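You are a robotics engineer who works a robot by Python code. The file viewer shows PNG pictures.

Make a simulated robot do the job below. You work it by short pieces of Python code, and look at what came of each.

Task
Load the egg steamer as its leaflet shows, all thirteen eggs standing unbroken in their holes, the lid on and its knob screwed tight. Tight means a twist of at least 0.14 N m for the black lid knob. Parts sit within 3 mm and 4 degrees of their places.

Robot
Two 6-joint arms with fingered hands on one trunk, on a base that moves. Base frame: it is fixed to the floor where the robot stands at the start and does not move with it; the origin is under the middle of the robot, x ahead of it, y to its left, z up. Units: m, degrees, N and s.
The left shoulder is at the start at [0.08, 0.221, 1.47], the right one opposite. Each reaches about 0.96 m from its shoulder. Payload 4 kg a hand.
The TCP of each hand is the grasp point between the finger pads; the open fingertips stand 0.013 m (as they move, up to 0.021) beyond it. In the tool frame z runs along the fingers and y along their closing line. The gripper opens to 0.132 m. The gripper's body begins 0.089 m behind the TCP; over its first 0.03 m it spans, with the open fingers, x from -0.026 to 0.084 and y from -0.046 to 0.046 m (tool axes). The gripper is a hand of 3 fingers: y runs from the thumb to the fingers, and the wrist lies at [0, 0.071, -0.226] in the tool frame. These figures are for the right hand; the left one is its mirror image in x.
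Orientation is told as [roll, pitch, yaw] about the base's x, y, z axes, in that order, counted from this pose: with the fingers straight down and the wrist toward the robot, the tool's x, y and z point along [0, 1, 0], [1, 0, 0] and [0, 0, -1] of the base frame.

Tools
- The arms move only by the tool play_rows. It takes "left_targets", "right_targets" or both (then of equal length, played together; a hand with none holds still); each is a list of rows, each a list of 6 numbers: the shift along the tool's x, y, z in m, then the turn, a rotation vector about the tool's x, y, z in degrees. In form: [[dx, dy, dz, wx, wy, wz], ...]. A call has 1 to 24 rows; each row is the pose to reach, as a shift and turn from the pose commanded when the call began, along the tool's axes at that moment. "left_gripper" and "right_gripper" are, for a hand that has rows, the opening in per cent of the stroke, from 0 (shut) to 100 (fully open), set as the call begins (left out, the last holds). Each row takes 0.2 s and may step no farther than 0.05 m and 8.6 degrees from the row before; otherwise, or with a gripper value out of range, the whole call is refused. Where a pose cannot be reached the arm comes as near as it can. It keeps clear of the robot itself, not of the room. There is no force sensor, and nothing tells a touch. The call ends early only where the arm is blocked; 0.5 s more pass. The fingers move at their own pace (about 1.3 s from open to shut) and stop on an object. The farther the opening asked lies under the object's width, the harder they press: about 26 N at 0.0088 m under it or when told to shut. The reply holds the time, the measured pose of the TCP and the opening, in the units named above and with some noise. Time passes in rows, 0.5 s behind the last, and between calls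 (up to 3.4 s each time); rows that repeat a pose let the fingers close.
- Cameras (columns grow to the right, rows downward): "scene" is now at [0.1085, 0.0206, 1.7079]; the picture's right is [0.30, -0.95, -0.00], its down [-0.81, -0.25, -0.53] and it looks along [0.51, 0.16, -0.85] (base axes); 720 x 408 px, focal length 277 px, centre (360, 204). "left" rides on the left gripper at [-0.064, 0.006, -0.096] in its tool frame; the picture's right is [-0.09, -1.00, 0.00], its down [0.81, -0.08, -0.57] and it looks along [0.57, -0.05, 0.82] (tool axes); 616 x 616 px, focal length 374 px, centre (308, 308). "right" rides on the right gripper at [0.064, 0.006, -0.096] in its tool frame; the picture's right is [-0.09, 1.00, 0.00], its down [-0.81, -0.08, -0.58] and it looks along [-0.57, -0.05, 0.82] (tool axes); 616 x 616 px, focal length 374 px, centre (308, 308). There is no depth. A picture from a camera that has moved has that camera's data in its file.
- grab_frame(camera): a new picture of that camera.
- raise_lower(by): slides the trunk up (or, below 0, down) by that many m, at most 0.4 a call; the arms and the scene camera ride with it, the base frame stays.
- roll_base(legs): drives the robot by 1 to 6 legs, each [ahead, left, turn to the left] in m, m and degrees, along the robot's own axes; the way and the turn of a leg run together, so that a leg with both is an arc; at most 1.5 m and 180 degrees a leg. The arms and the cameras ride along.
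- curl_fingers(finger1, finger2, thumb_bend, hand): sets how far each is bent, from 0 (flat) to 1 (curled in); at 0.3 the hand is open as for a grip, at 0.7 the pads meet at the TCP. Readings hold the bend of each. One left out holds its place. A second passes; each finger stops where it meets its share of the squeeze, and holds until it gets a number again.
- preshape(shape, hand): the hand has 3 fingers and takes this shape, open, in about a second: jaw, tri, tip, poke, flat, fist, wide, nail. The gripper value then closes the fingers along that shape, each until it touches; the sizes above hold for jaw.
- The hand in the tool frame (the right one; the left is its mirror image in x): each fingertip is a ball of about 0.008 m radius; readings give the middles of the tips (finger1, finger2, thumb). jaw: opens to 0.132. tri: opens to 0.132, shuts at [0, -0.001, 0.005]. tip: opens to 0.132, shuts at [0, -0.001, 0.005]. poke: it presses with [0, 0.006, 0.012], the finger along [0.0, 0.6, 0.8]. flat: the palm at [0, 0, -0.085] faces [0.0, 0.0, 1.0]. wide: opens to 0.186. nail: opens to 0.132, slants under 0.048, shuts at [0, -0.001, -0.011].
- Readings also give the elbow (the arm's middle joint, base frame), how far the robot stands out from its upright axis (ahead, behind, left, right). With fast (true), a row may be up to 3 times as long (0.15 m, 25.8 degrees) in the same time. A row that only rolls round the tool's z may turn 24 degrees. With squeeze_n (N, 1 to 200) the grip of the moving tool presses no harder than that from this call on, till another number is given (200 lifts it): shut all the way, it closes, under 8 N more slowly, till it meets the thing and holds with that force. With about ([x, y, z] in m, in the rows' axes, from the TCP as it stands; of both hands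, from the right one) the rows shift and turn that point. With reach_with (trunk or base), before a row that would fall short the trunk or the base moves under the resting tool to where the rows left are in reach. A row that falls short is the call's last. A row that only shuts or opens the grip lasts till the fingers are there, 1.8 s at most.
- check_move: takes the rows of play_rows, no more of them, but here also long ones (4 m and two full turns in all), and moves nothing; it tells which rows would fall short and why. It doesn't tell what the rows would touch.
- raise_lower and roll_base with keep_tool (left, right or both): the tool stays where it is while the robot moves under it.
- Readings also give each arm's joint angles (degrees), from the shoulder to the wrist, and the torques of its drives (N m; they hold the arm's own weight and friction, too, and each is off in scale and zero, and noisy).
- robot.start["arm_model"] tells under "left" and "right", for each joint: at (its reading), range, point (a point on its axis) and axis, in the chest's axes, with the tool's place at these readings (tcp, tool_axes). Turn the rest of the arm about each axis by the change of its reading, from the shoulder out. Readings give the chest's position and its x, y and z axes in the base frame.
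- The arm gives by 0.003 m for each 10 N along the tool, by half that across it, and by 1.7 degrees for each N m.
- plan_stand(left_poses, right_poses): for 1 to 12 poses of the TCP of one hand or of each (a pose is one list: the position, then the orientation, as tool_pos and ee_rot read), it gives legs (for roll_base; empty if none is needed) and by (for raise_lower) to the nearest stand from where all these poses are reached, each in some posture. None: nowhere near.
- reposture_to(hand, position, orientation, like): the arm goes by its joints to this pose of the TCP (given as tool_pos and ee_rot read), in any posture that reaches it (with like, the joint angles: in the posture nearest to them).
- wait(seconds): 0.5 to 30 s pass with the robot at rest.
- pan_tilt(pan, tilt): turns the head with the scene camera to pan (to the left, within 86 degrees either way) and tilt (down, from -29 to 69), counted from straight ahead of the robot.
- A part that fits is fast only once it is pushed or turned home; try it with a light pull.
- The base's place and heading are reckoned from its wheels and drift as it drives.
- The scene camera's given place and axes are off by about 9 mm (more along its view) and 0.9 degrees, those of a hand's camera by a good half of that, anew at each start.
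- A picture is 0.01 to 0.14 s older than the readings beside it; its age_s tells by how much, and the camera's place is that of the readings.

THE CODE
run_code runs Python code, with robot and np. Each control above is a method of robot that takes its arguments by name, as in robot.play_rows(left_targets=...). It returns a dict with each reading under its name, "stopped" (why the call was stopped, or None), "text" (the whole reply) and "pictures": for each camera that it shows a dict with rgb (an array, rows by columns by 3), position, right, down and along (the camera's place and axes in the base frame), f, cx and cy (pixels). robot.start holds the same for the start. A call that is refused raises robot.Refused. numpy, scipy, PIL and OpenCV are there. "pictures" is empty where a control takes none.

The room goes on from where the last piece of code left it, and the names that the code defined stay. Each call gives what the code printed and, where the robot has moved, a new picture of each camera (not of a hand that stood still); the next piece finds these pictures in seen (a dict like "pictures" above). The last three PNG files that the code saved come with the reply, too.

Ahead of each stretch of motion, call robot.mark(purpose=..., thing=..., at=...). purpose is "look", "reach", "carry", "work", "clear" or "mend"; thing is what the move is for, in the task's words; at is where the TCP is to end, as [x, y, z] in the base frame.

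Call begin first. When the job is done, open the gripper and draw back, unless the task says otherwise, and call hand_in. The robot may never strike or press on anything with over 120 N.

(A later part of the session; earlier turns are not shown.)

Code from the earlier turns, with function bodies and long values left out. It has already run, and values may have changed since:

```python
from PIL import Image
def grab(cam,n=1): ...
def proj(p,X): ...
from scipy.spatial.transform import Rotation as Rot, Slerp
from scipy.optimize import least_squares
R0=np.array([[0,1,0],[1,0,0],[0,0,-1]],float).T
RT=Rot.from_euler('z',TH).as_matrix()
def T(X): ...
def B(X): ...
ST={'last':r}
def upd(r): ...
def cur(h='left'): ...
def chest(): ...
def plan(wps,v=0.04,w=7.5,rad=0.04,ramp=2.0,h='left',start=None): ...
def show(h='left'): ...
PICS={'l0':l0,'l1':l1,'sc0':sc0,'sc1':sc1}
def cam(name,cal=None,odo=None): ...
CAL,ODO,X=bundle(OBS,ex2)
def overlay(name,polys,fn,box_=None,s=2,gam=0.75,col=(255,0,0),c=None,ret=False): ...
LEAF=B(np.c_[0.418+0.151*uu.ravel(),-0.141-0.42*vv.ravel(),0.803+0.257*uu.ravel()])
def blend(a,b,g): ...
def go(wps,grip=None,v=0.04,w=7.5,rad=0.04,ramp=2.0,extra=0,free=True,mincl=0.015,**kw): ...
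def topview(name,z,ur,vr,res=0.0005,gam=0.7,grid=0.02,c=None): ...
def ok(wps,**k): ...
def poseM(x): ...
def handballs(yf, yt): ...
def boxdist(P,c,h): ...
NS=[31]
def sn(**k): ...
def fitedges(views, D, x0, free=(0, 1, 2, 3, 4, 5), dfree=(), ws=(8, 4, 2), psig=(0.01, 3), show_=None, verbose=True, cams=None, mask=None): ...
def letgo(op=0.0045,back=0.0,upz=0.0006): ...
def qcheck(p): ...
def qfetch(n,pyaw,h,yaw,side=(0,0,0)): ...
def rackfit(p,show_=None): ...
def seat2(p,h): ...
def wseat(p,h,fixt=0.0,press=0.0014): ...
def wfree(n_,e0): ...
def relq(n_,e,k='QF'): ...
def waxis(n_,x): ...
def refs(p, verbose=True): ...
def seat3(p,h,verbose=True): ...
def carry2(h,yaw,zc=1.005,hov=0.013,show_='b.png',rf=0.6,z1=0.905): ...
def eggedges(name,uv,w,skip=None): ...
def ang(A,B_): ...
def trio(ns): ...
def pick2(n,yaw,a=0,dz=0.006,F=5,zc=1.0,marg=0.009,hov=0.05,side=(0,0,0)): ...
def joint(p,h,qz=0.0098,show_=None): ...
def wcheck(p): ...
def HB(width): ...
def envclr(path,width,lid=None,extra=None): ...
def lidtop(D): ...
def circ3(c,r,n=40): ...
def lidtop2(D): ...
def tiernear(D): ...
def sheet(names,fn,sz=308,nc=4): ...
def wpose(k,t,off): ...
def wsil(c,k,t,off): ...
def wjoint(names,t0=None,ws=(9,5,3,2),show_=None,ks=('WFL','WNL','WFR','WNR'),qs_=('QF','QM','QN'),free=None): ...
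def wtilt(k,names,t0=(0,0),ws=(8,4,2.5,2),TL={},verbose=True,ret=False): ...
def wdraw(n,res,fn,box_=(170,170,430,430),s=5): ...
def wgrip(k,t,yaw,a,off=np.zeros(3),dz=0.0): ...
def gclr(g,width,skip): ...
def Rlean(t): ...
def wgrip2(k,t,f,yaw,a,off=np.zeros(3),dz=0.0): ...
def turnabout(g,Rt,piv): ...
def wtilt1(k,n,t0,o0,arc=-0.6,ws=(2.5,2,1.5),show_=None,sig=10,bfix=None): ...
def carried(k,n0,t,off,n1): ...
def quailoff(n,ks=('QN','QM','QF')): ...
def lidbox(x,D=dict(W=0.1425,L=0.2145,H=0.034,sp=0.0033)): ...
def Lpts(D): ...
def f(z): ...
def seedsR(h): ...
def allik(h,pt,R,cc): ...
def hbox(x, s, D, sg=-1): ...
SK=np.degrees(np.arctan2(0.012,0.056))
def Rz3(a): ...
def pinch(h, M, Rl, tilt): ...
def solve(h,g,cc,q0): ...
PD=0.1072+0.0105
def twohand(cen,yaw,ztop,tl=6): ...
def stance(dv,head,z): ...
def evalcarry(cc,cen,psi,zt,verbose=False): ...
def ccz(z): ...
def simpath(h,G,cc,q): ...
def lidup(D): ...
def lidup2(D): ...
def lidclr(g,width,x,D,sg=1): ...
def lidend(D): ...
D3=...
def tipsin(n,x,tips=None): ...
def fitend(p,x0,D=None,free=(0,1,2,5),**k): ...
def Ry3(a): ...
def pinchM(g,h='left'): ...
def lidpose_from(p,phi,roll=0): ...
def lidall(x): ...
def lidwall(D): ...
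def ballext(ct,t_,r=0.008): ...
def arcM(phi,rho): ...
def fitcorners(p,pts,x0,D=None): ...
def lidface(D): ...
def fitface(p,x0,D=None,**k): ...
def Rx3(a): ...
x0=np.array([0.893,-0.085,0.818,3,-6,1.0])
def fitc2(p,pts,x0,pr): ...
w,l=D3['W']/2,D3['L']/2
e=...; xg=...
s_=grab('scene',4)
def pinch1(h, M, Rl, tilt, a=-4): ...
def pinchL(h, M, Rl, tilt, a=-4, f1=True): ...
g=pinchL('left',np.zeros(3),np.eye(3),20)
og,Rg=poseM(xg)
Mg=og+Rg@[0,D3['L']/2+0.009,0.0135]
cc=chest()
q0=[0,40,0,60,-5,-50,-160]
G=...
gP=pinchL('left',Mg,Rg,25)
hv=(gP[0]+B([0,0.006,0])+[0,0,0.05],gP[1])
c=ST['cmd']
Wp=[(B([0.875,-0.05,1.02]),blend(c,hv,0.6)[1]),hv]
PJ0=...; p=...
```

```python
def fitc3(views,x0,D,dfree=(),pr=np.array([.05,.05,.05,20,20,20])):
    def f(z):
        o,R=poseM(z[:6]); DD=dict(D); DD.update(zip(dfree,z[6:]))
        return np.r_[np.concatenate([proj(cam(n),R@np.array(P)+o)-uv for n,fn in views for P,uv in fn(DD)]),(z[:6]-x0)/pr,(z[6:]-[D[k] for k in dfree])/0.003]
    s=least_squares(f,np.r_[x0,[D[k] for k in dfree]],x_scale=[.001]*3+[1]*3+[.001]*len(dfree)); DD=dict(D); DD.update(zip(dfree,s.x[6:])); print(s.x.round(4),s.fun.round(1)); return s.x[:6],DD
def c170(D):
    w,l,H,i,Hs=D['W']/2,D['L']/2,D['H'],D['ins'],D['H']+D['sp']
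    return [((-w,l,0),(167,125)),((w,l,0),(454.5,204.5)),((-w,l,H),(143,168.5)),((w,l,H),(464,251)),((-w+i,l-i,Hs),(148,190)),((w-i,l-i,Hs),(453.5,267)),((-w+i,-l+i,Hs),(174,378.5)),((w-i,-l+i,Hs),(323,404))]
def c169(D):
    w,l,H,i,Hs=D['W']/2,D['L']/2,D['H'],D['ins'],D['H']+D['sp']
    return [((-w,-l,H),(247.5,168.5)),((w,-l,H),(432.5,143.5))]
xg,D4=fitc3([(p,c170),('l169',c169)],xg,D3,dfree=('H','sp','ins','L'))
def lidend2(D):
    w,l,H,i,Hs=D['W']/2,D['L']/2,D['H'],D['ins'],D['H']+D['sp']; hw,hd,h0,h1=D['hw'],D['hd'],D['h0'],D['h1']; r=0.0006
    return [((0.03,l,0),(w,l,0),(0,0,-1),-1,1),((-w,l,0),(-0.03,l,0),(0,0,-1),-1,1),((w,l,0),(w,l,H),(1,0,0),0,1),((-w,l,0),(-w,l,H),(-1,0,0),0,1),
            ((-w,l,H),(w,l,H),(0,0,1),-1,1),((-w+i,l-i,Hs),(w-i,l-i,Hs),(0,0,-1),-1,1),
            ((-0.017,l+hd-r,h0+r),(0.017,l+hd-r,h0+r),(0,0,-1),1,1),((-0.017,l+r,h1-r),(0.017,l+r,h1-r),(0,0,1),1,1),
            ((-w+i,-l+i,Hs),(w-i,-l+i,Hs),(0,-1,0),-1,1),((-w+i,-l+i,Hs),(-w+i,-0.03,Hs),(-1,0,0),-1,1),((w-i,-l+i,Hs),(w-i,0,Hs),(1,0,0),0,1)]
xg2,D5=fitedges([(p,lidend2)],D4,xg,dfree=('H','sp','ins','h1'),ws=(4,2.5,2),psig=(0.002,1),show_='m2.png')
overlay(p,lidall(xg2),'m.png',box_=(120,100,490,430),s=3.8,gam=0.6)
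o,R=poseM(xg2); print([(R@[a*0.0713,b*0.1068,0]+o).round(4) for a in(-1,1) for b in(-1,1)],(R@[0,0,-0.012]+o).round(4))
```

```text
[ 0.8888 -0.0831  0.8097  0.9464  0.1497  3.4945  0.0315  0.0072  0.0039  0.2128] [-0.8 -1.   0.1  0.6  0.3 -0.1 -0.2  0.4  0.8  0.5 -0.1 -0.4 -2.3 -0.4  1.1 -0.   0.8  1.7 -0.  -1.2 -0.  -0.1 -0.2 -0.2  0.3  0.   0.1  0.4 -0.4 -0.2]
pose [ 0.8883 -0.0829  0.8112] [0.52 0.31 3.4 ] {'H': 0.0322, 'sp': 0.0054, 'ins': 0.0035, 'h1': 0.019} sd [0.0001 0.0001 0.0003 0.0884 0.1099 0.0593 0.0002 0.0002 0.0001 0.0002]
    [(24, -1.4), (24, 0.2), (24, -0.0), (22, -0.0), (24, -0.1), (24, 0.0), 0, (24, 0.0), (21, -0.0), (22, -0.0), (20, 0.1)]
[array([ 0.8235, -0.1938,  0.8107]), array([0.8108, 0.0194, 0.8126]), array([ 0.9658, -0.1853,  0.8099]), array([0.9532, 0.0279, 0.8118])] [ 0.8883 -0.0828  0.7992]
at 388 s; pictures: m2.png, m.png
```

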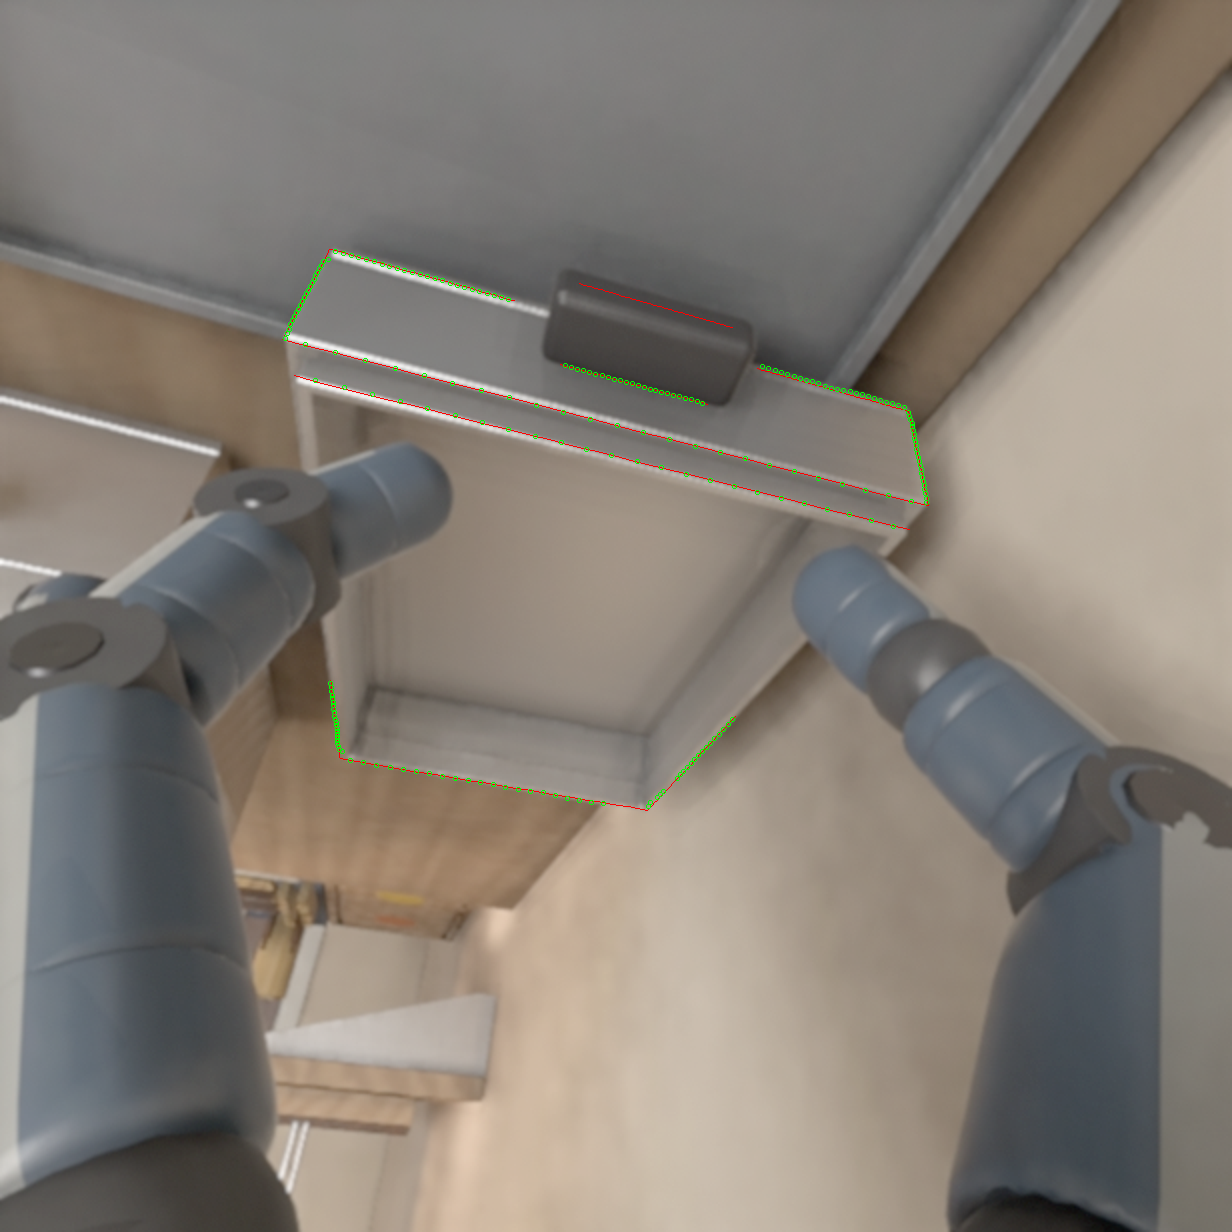

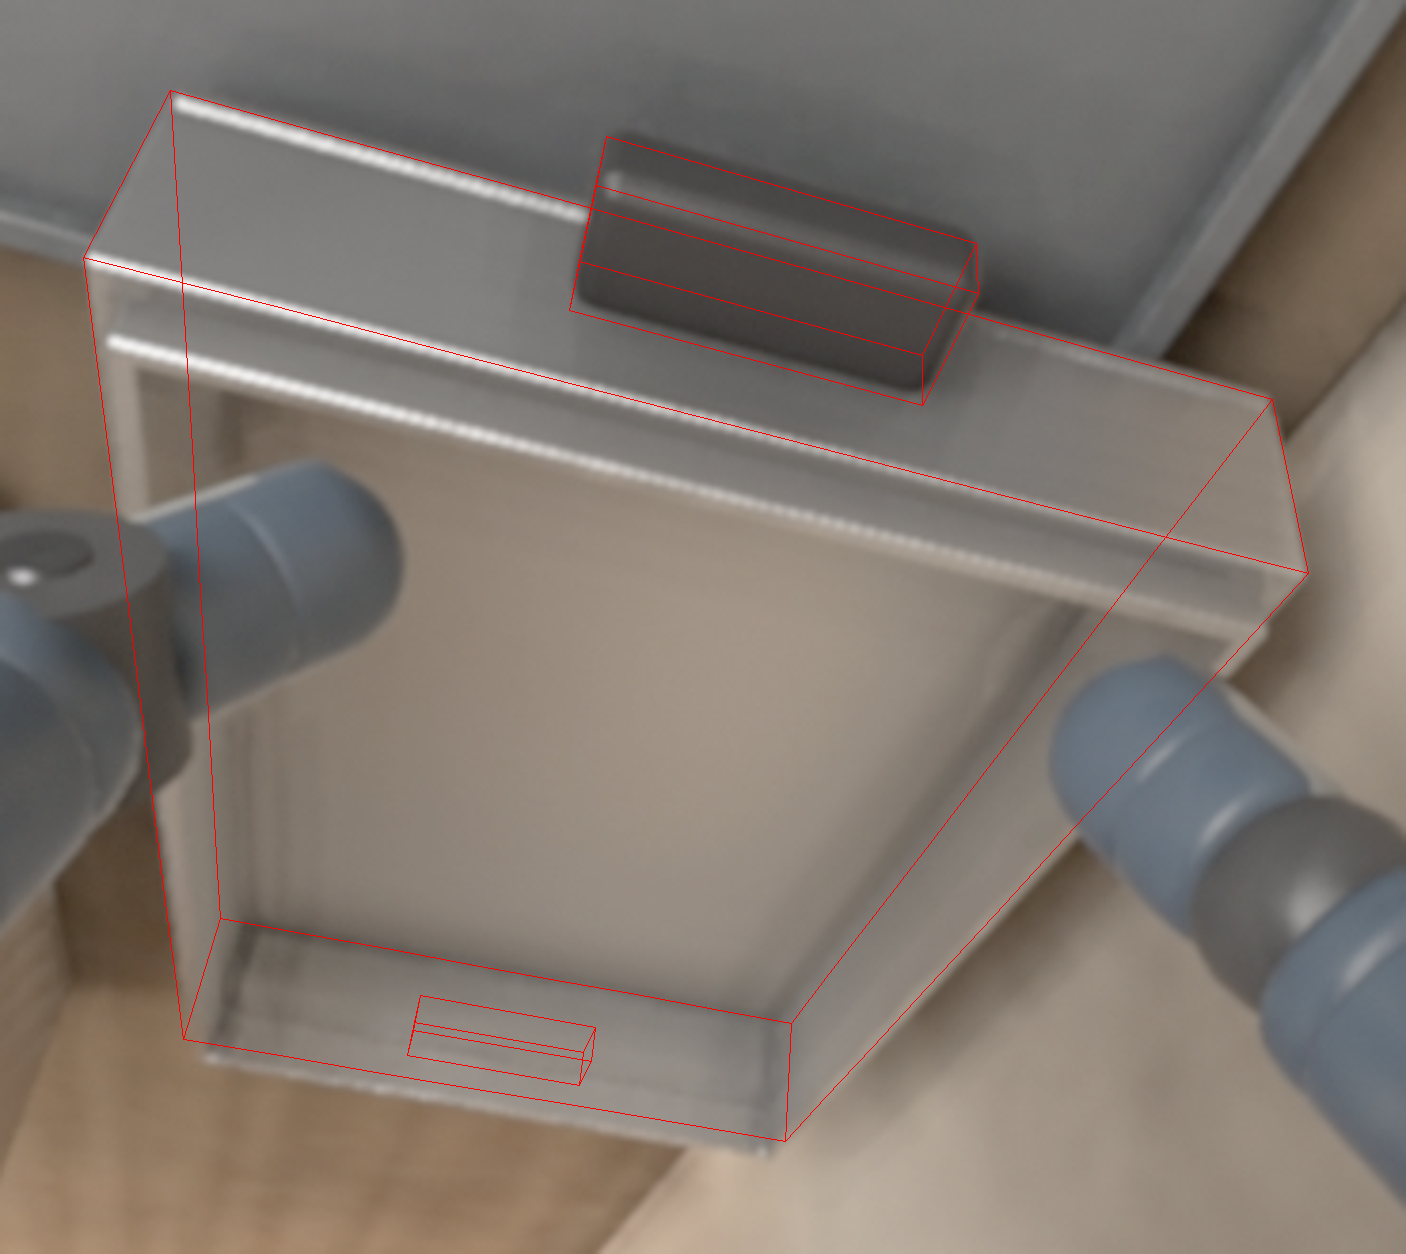

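```python
D5.update(hd=0.018,h0=0.009,h1=0.019,L=0.2133,H=0.032,sp=0.006,ins=0.0037); D3.update(D5)
og,Rg=poseM(xg2); Mg=og+Rg@[0,D5['L']/2+0.0095,0.015]; print(Mg)
gP=pinchL('left',Mg,Rg,25)
def HB2(y1,y2,yt,z2=0.005):
    a=handballs(y1,yt); b=handballs(min(y2,0.074),yt)[21:42].copy()
    if y2>0.074:   # swing the spare finger out about its root
        th=-(y2-0.074)/0.085; d=b[:,1:3]-[0.028,-0.086]; b[:,1:3]=d@np.array([[np.cos(th),np.sin(th)],[-np.sin(th),np.cos(th)]])+[0.028,-0.086]
    return np.r_[a[:21],b,a[42:],HB(0.05)[63:]]
print(HB2(0.03,0.099,0.03)[21].round(4))
def lidclr2(g,Hh,x,D,sg=1):
    o,R=poseM(x); P=(T(Hh[:,:3]@g[1].T+g[0])-o)@R; P[:,2]*=sg
    return [round(float(1000*(boxdist(P,np.array(c_),np.array(h_))-Hh[:,3]).min()),1) for c_,h_ in (((0,0,0.016),(D['W']/2,D['L']/2,0.016)),((0,0,0.019),(D['W']/2-0.004,D['L']/2-0.004,0.019)),((0,0,0.014),(0.022,D['L']/2+0.018,0.005)))]+[round(float(1000*(T(Hh[:,:3]@g[1].T+g[0])[:,2]-Hh[:,3]).min()),1)]
gA=(gP[0]+B(Rg@[0,0.0015,0]),gP[1]); Wp=[(gA[0]+B(Rg@[0,0.007,0.022]),gA[1]),gA]
print([lidclr2(g_,HB2(0.037,0.095,0.037),xg2,D5) for g_ in plan(Wp,v=0.008,w=2,start=ST['cmd'])])
if ok(Wp,v=0.011):
    r=go(Wp,v=0.011,rad=0.01,ramp=2.5)
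    p=sn(); PJ1=p; print(p,r['left_bend'])
    xg3,_=fitedges([(p,lidend2)],D5,xg2,free=(0,1,2,5),ws=(6,3,2),psig=(0.002,1),show_='m2.png')
    print('loaded tips',((tipsin(p,xg3,[[-0.012,0.0285,0.006],[0,-0.0267,0.0016]])-[0,D5['L']/2,0])*1000).round(1).tolist())
    overlay(p,hbox(xg3,1,D5,1),'m.png',box_=(150,170,490,420),s=4,gam=0.5)
```

```text
[0.8815 0.0329 0.8273]
[ 0.012   0.0984 -0.0122  0.008 ]
[[39.6, 35.7, 51.9, 881.1], [34.7, 31.3, 46.3, 875.1], [27.6, 25.0, 38.8, 867.2], [21.1, 19.5, 31.4, 859.2], [15.3, 15.4, 24.3, 851.3], [11.0, 13.3, 17.7, 843.4], [8.5, 12.0, 12.2, 835.7], [6.5, 10.5, 8.4, 828.4], [4.4, 8.4, 7.3, 821.3], [2.7, 6.7, 6.4, 816.1], [2.1, 6.1, 6.4, 814.3]]
rows 9 err 0.0 leaflet clear 0.223 jump 4 qend [  17.   37.    0.   43.   11.  -44. -157.] min [  16.   31.    0.   43.    4.  -54. -157.] max [  18.   37.    0.   64.   11.  -44. -154.]
t 390.1 TCP(table) [0.8835 0.0308 0.8342] rpy(table) [  23.2   -8.9 -167.3] w 0.059 q [17.3, 36.4, 0.0, 44.3, 11.0, -44.3, -157.9] chest z 1.4222
  meas-cmd mm [-0.7 -0.2  1.1] deg [ 0.09  0.05 -0.18] tips [[-0.0108, 0.037, 0.0046], [0.0125, 0.1007, -0.0107], [0.0002, -0.0372, 0.0043]] tq [-0.95, 19.78, -0.48, 6.47, 0.25, 0.48, 0.07]
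l171 [0.53, 0.04, 0.53]
pose [ 0.8881 -0.0848  0.8117] [0.52 0.31 3.62] {} sd [0.0001 0.0002 0.0001 0.07  ]
    [(6, 0.7), (17, 0.1), (2, -0.1), (23, -0.1), (19, 0.1), (22, 0.4), (18, -0.9), (9, -1.8), (15, -0.1), (19, 0.3), (24, 0.1)]
loaded tips [[-27.7, 13.3, 15.3], [28.9, 13.0, 15.8]]
at 390 s; pictures: scene, left, m2.png, m.png
```

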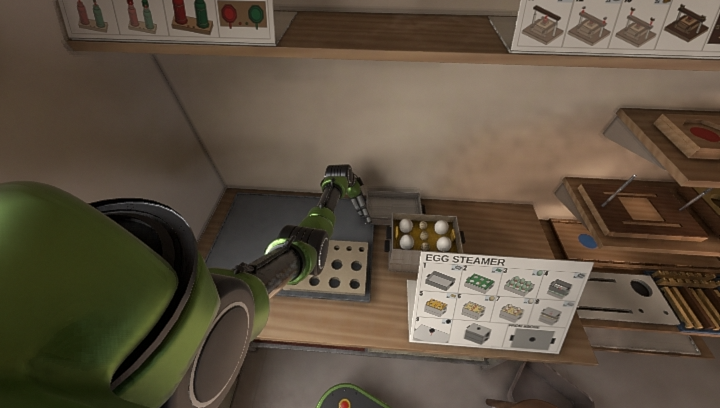

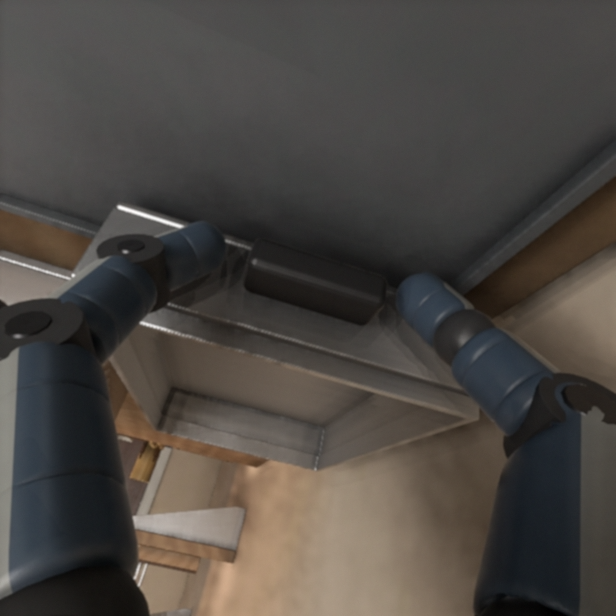

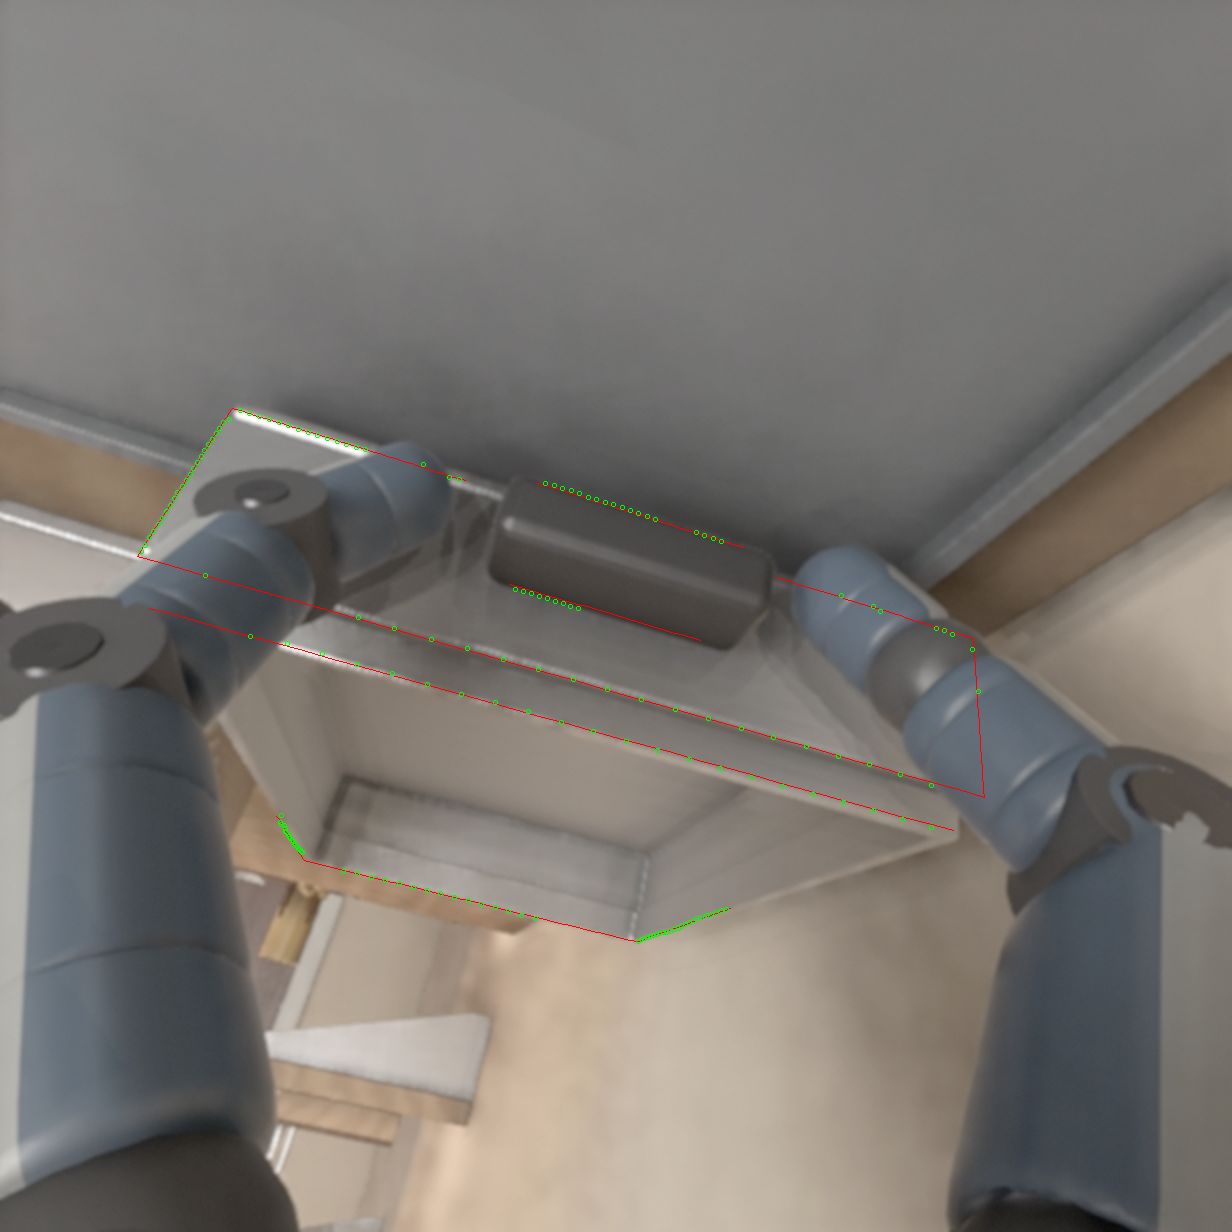

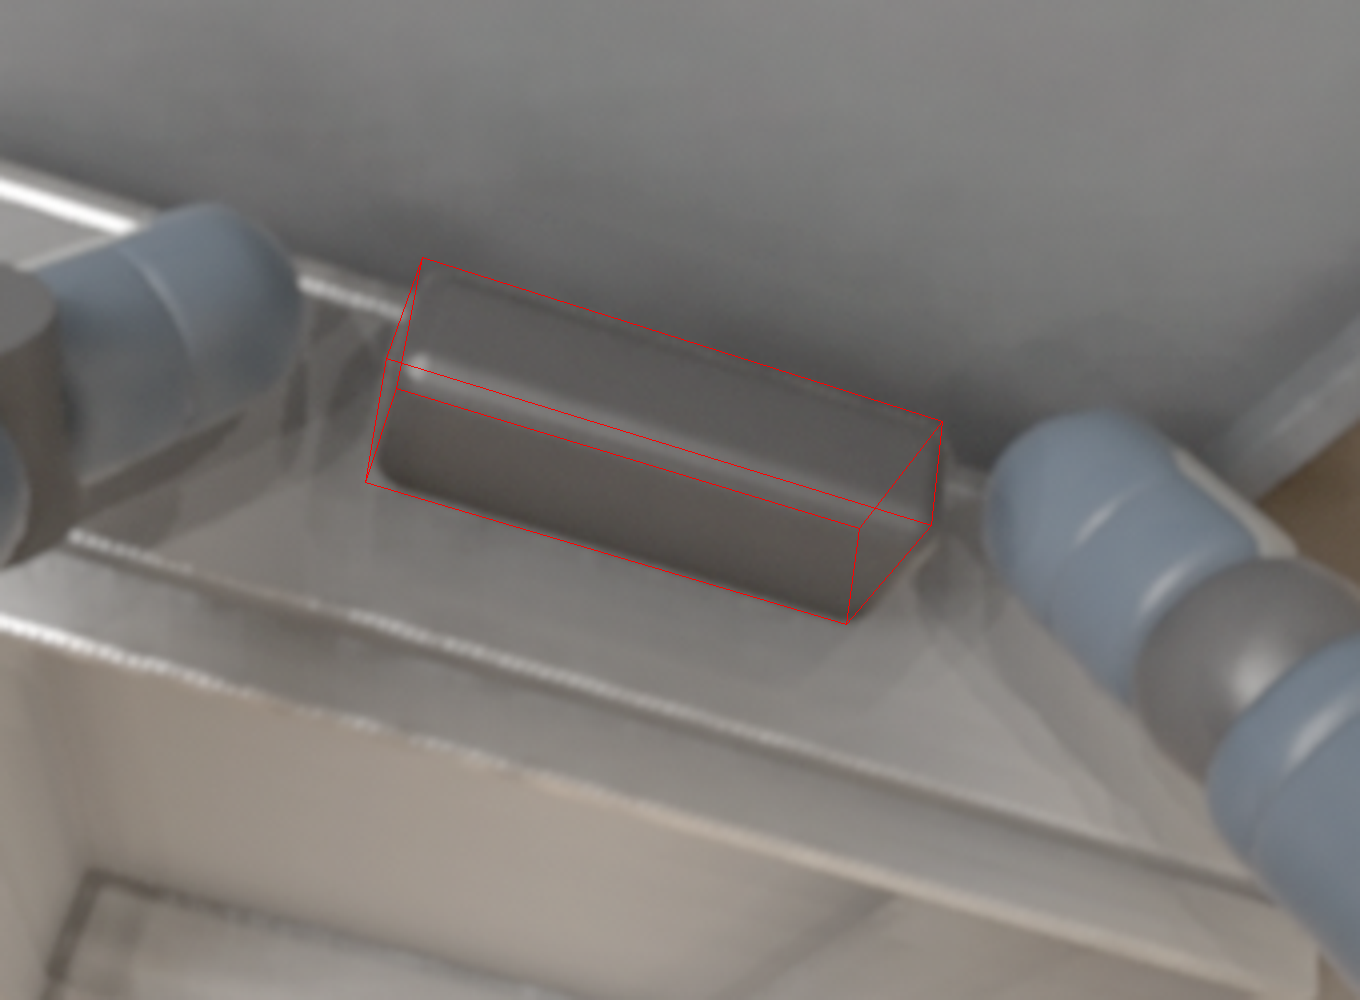

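```python
a=topview(PJ0,0.812,(0.76,0.97),(-0.04,0.07),res=0.00025,grid=0.02); b=topview(PJ1,0.812,(0.76,0.97),(-0.04,0.07),res=0.00025,grid=0.02)
Image.fromarray(np.hstack([a,b])).resize((1320,1260),Image.BICUBIC).save('m.png')
print('present tips',((tipsin(p,xg3)-[0,D5['L']/2,0])*1000).round(1).tolist())
```

```text
present tips [[-35.7, 11.4, 18.4], [-92.0, -12.9, 51.1], [39.0, 13.3, 11.9]]
at 390 s; pictures: m.png
```

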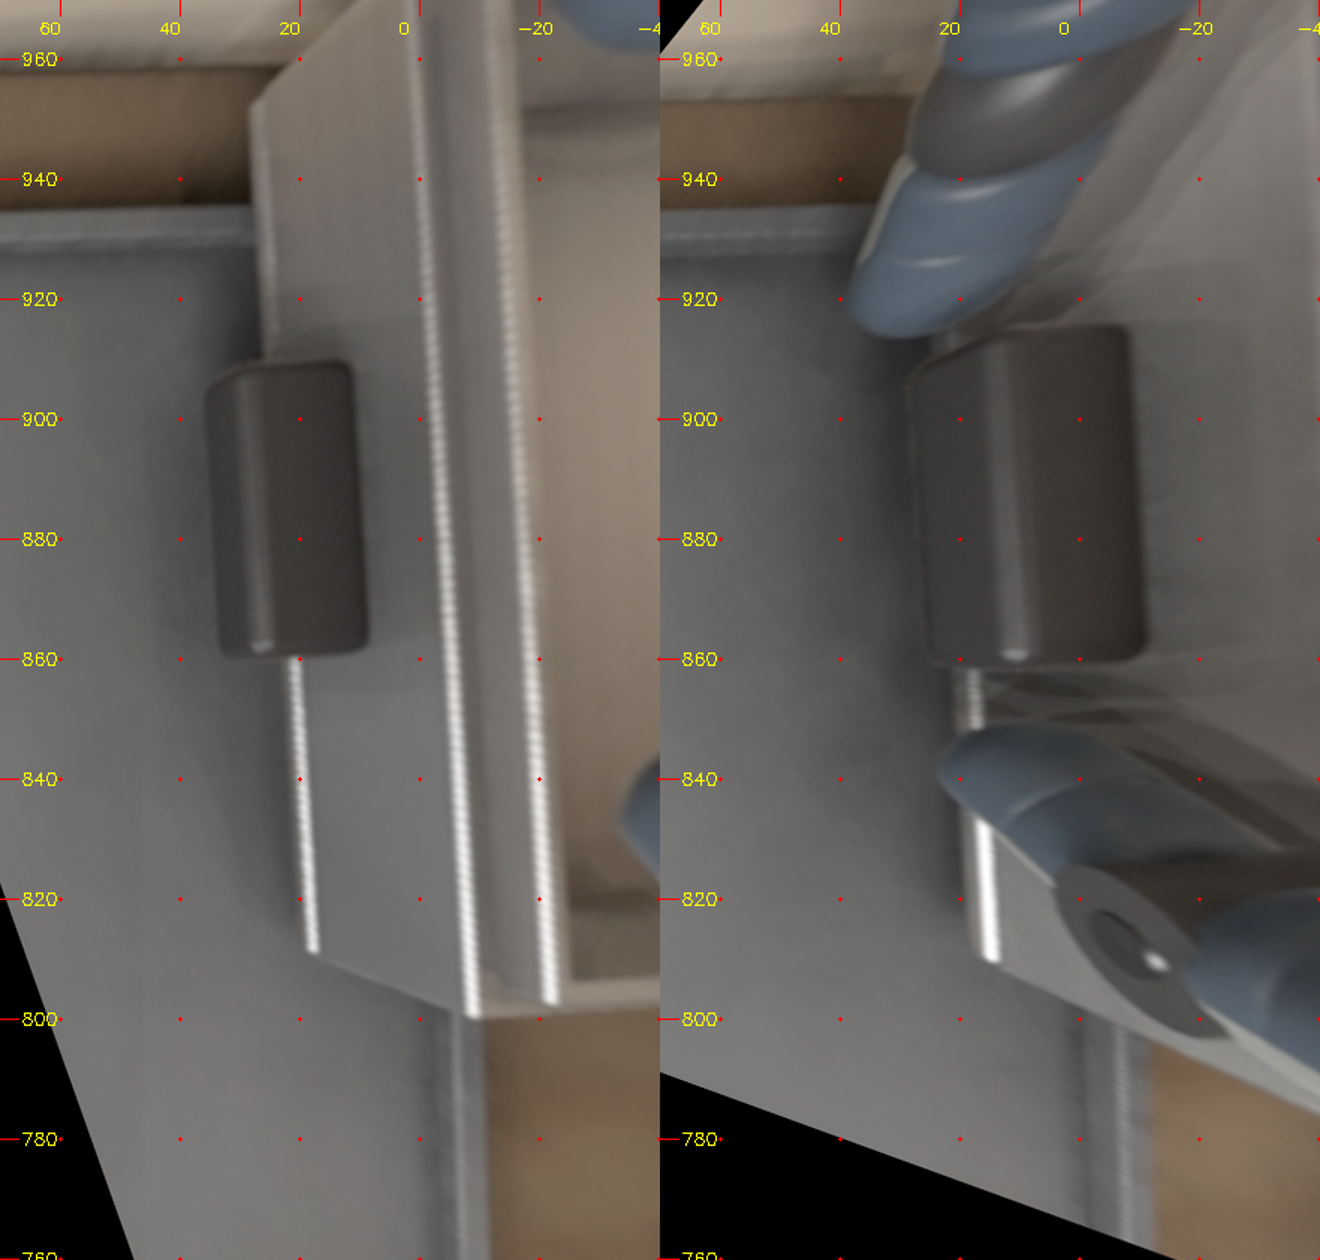

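```python
import inspect,time
print(R0,RT,SK,PD,CAL,ODO,NS,LEAF.shape)
p=sn(); print(p)
Image.fromarray(PICS[p]['rgb']).resize((1232,1232),Image.BICUBIC).save('/tmp/a.png')
s_=grab('scene',3); Image.fromarray(s_['rgb']).resize((1440,816),Image.BICUBIC).save('/tmp/b.png')
```

```text
[[ 0.  1.  0.]
 [ 1.  0.  0.]
 [ 0.  0. -1.]] [[ 0.9925 -0.1219  0.    ]
 [ 0.1219  0.9925  0.    ]
 [ 0.      0.      1.    ]] 12.094757077012101 0.1177 [-0.0032 -0.0025 -0.0031 -0.6736  0.171  -0.0995] [-0.0013 -0.0018  0.2254] [171] (688, 3)
l172
at 390 s; pictures: a.png, b.png
```

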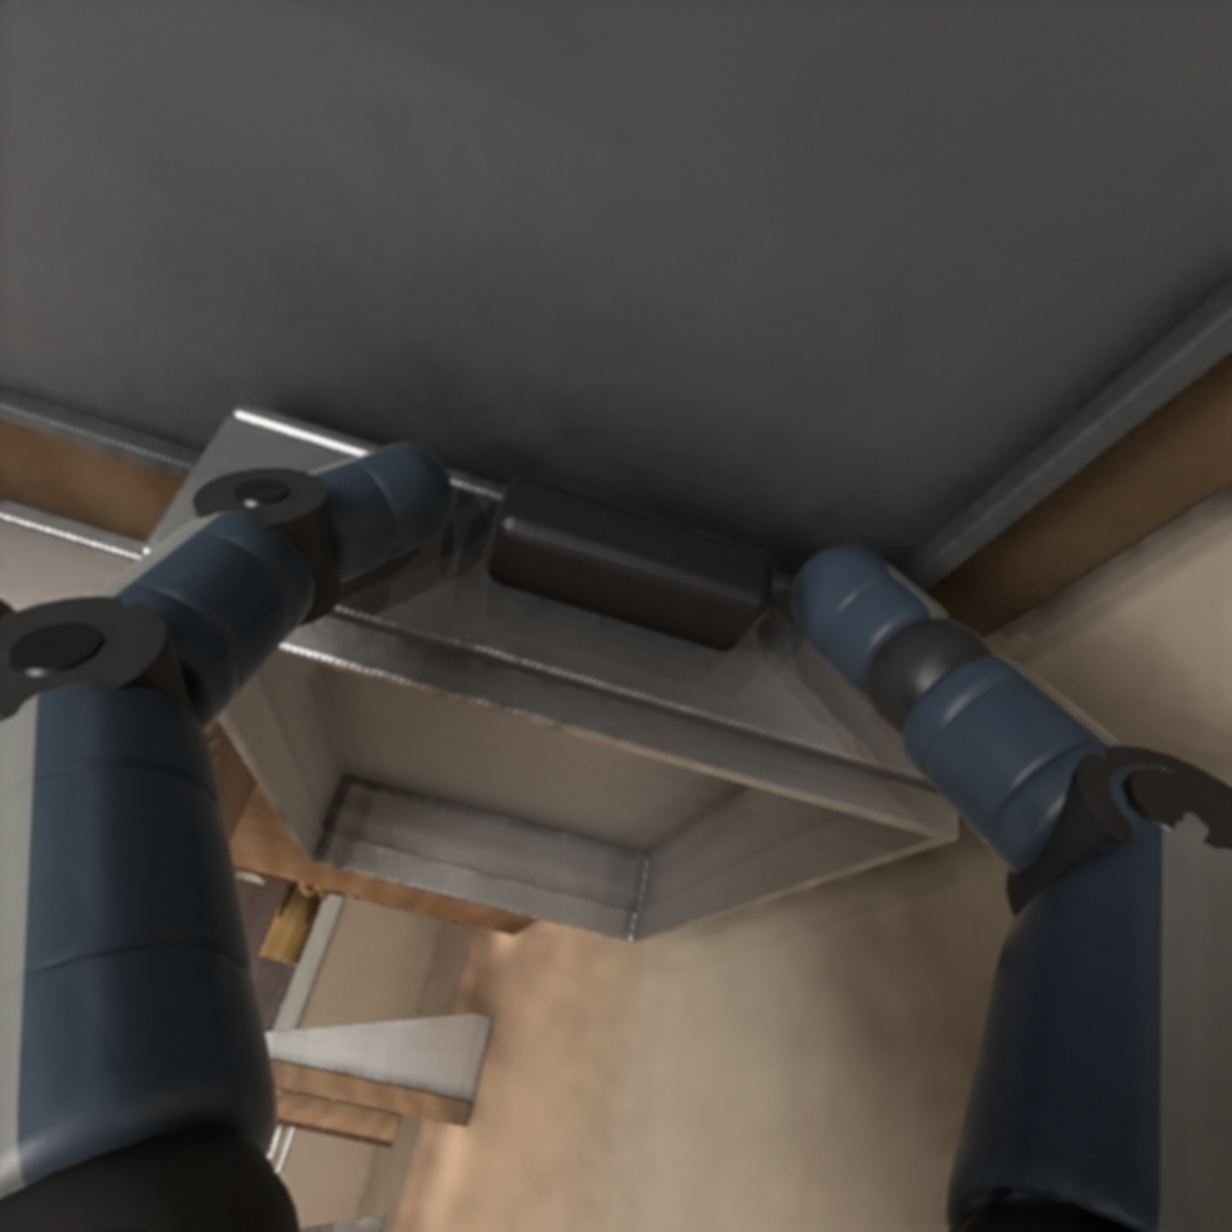

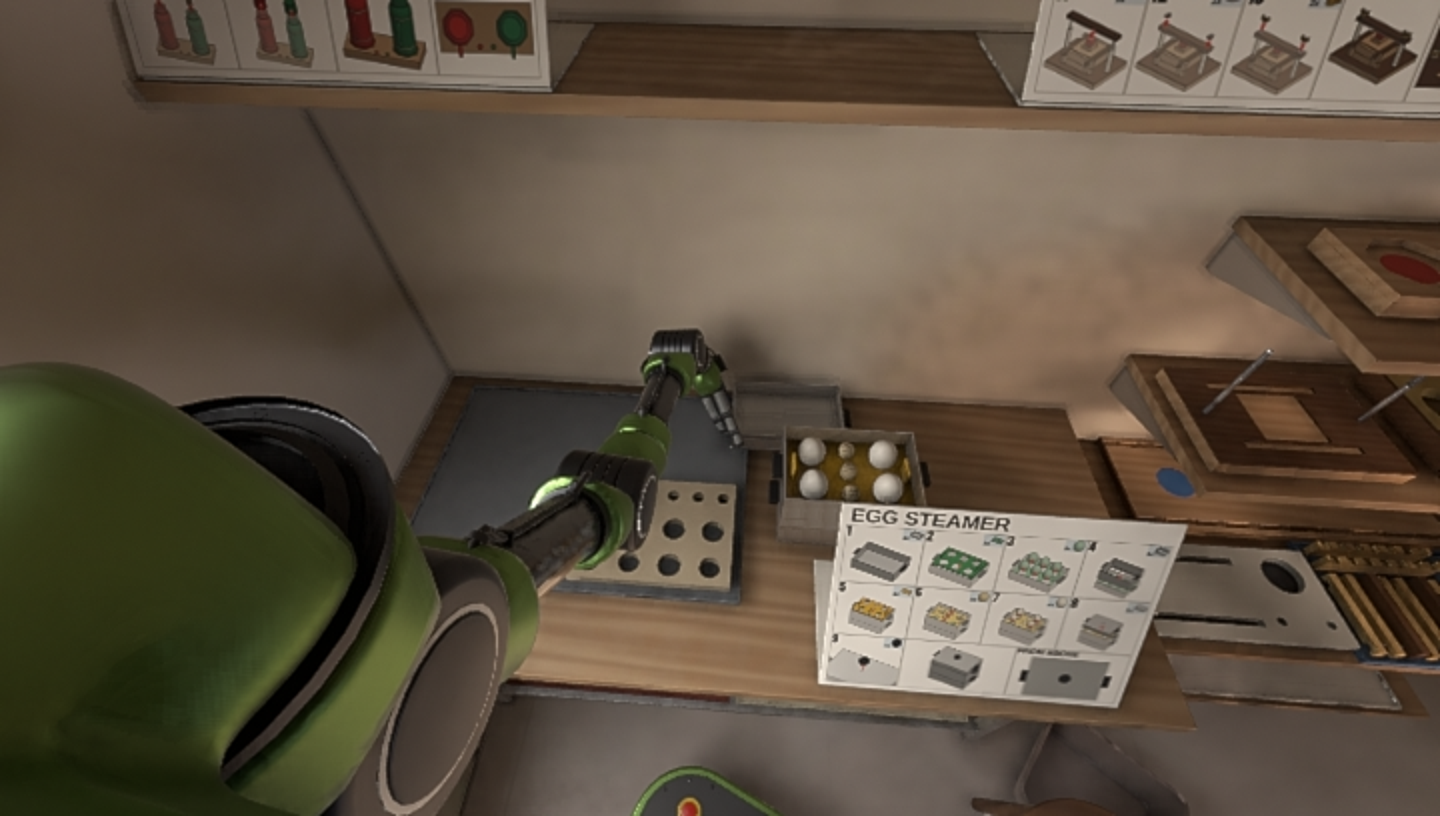

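```python
robot.mark(purpose='mend',thing='lid',at=[float(a) for a in ST['cmd'][0]])
r=upd(robot.curl_fingers(finger1=0.618,thumb_bend=0.60,hand='left')); show(); print(r['left_fingertips'],r['left_bend'],r['left_joint torques'])
p=sn(); print(p)
tp=tipsin(p,xg3); print(((tp-[0,D5['L']/2,0])*1000).round(1))
overlay(p,lidall(xg3),'/tmp/a.png',box_=(60,150,540,500),s=2.6,gam=0.6)
Image.fromarray((255*(PICS[p]['rgb'][150:500,60:540]/255.)**0.6).astype(np.uint8)).resize((1248,910),Image.BICUBIC).save('/tmp/b.png')
```

```text
t 391.4 TCP(table) [0.884  0.0309 0.8346] rpy(table) [  23.2   -8.9 -167.1] w 0.0411 q [17.3, 36.5, 0.0, 44.2, 10.8, -44.4, -157.7] chest z 1.4222
[[-0.0118, 0.0315, 0.0067], [0.0125, 0.1007, -0.0107], [-0.0005, -0.0228, 0.0043]] [0.55, 0.04, 0.61] [-1.3, 18.18, -0.46, 5.53, 0.15, 0.02, -0.05]
l173
[[-30.5  12.3  15.5]
 [-91.7 -13.   51.4]
 [ 25.   11.8  14. ]]
at 391 s; pictures: scene, left, a.png, b.png
```

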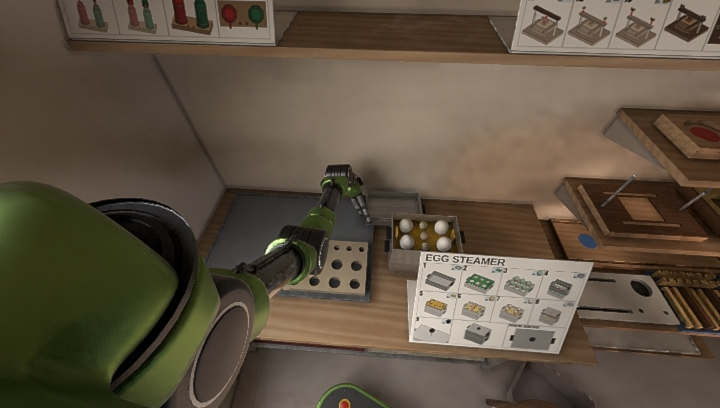

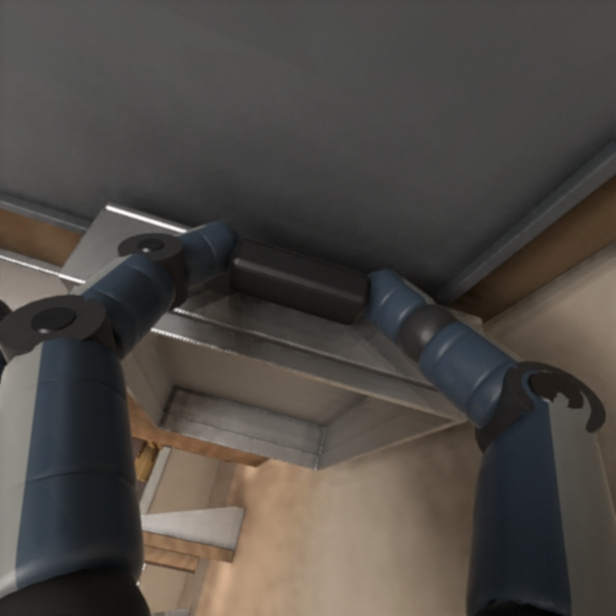

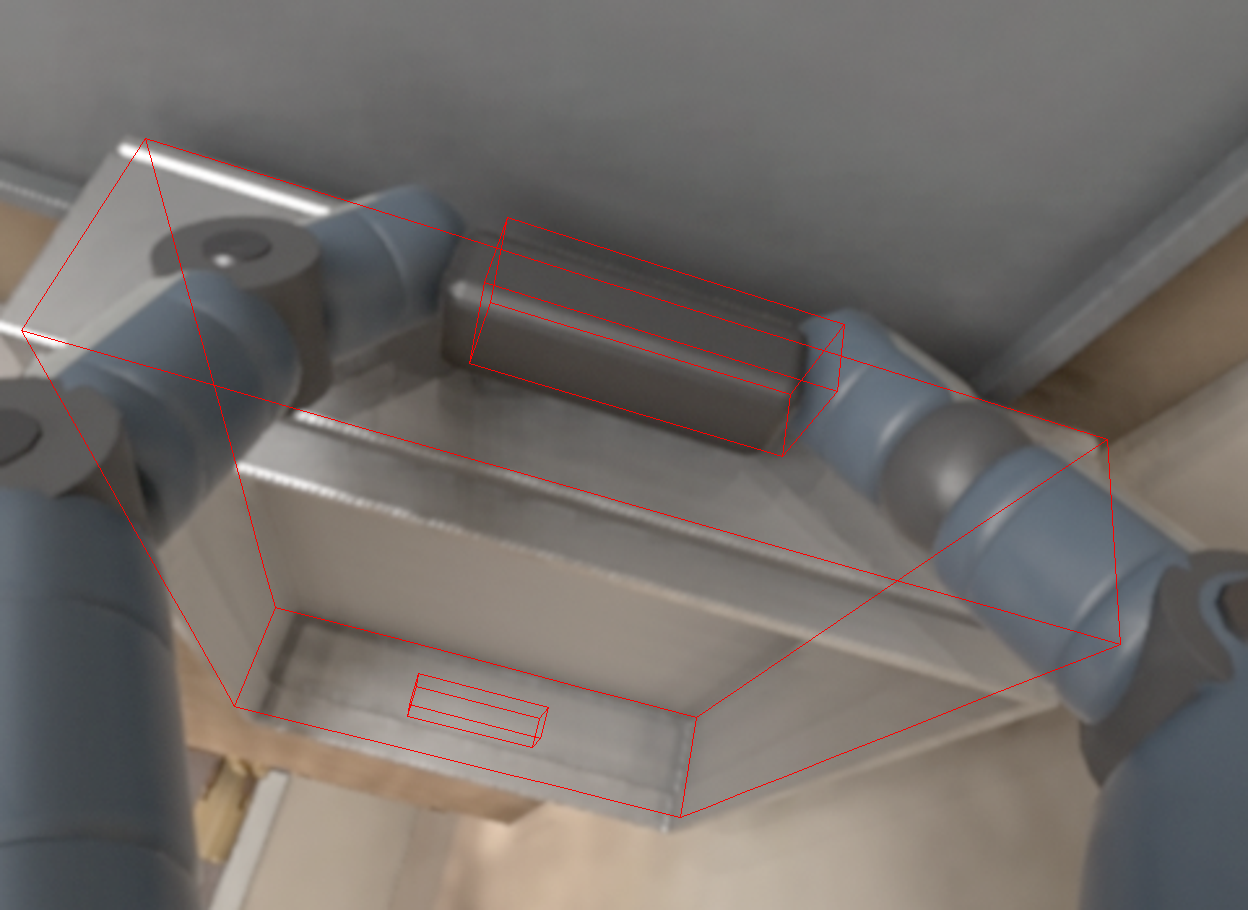

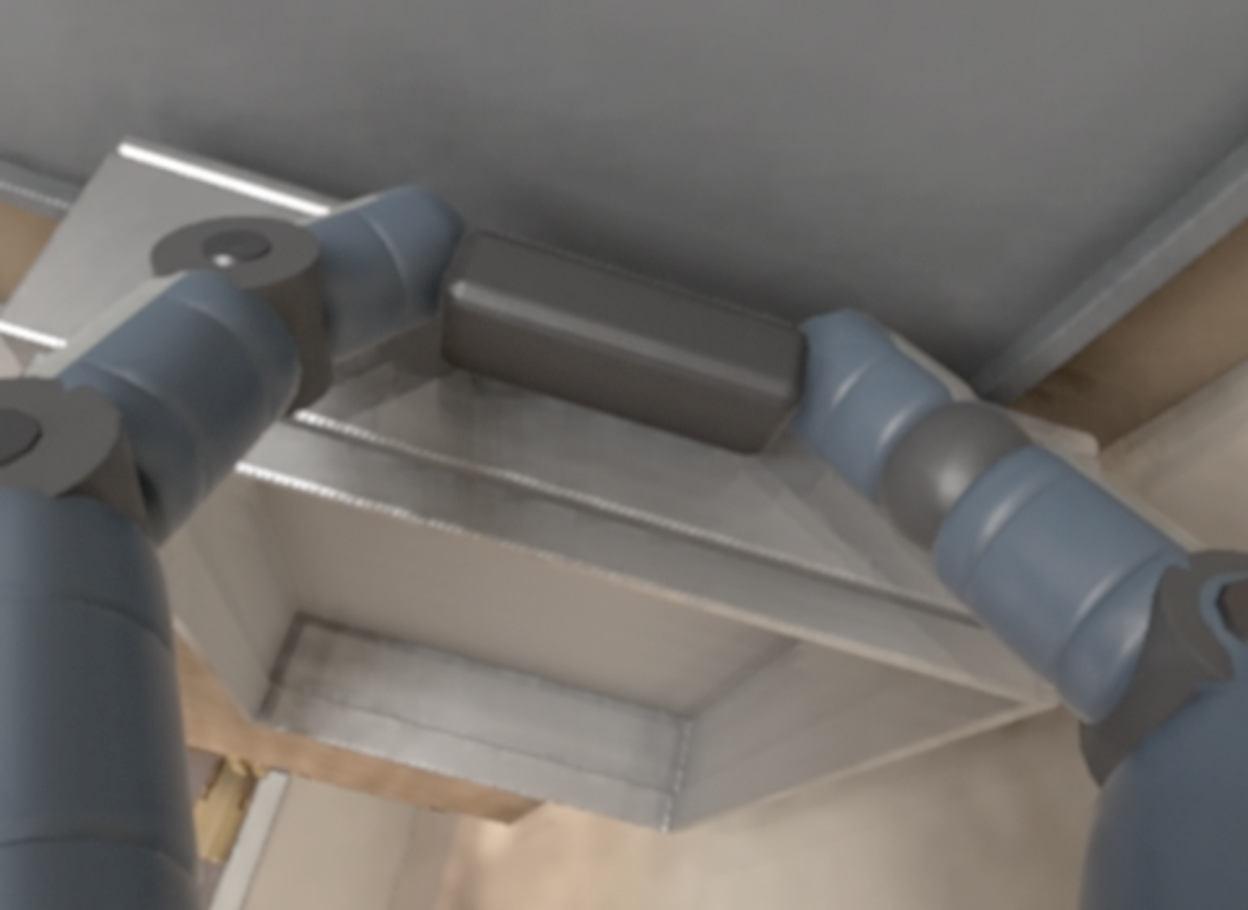

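```python
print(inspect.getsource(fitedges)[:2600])
def c5(D):
    w,l,i,Hs=D['W']/2,D['L']/2,D['ins'],D['H']+D['sp']
    return [((-w,l,0),(106.9,203.8)),((w,l,0),(482.3,317.7)),((w-i,-l+i,Hs),(317.7,468.5)),((-w+i,-l+i,Hs),(158,426)),((-w+i,l-i,Hs),(60+2.6**-1*0,0))][:4]
x_,_=fitc3([(p,c5)],xg3,D5,pr=np.array([.003,.003,.001,1,1,1.5]))
xg4,_=fitedges([(p,lidend2)],D5,x_,ws=(5,3,2),psig=(0.003,2),show_='/tmp/a.png')
print(((tipsin(p,xg4)-[0,D5['L']/2,0])*1000).round(1))
```

```text
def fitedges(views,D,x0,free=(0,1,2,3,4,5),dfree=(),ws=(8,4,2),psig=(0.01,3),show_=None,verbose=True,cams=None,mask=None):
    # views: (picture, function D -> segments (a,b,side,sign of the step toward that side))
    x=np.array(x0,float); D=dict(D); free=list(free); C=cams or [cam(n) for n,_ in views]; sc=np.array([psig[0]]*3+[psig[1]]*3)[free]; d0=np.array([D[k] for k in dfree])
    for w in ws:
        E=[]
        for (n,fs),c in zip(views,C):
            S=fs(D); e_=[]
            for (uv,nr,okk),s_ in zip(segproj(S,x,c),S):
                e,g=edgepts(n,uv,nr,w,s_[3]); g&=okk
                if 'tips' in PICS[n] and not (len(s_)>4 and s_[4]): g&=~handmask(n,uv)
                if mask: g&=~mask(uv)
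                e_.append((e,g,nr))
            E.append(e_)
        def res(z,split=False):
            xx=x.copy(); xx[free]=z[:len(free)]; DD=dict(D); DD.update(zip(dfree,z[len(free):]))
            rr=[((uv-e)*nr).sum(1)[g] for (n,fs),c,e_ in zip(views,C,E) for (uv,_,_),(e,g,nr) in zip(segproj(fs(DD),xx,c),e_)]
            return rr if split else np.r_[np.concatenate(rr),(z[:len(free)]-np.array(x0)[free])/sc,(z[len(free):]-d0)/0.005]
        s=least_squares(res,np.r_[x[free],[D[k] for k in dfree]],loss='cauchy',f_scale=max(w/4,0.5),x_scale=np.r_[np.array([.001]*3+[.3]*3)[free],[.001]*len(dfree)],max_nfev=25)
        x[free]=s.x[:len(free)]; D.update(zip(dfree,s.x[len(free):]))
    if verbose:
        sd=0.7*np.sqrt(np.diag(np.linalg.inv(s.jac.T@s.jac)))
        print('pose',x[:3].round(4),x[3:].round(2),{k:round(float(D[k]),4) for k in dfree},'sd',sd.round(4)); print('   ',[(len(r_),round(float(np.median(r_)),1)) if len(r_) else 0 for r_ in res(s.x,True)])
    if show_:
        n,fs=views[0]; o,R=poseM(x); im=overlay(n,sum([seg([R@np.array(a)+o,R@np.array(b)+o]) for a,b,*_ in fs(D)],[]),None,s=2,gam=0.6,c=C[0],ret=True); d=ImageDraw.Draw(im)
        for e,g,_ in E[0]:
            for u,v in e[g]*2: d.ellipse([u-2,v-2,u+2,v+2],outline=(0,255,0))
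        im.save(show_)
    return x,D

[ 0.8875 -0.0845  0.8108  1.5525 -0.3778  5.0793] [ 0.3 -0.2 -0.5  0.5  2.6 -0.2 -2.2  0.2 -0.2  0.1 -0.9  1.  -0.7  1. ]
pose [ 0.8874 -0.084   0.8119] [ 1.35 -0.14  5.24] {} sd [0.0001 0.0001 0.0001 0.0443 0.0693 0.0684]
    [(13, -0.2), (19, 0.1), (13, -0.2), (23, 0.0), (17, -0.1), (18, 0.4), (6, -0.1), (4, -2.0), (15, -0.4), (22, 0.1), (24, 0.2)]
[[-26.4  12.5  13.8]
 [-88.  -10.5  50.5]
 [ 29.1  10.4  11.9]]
at 391 s; pictures: a.png
```

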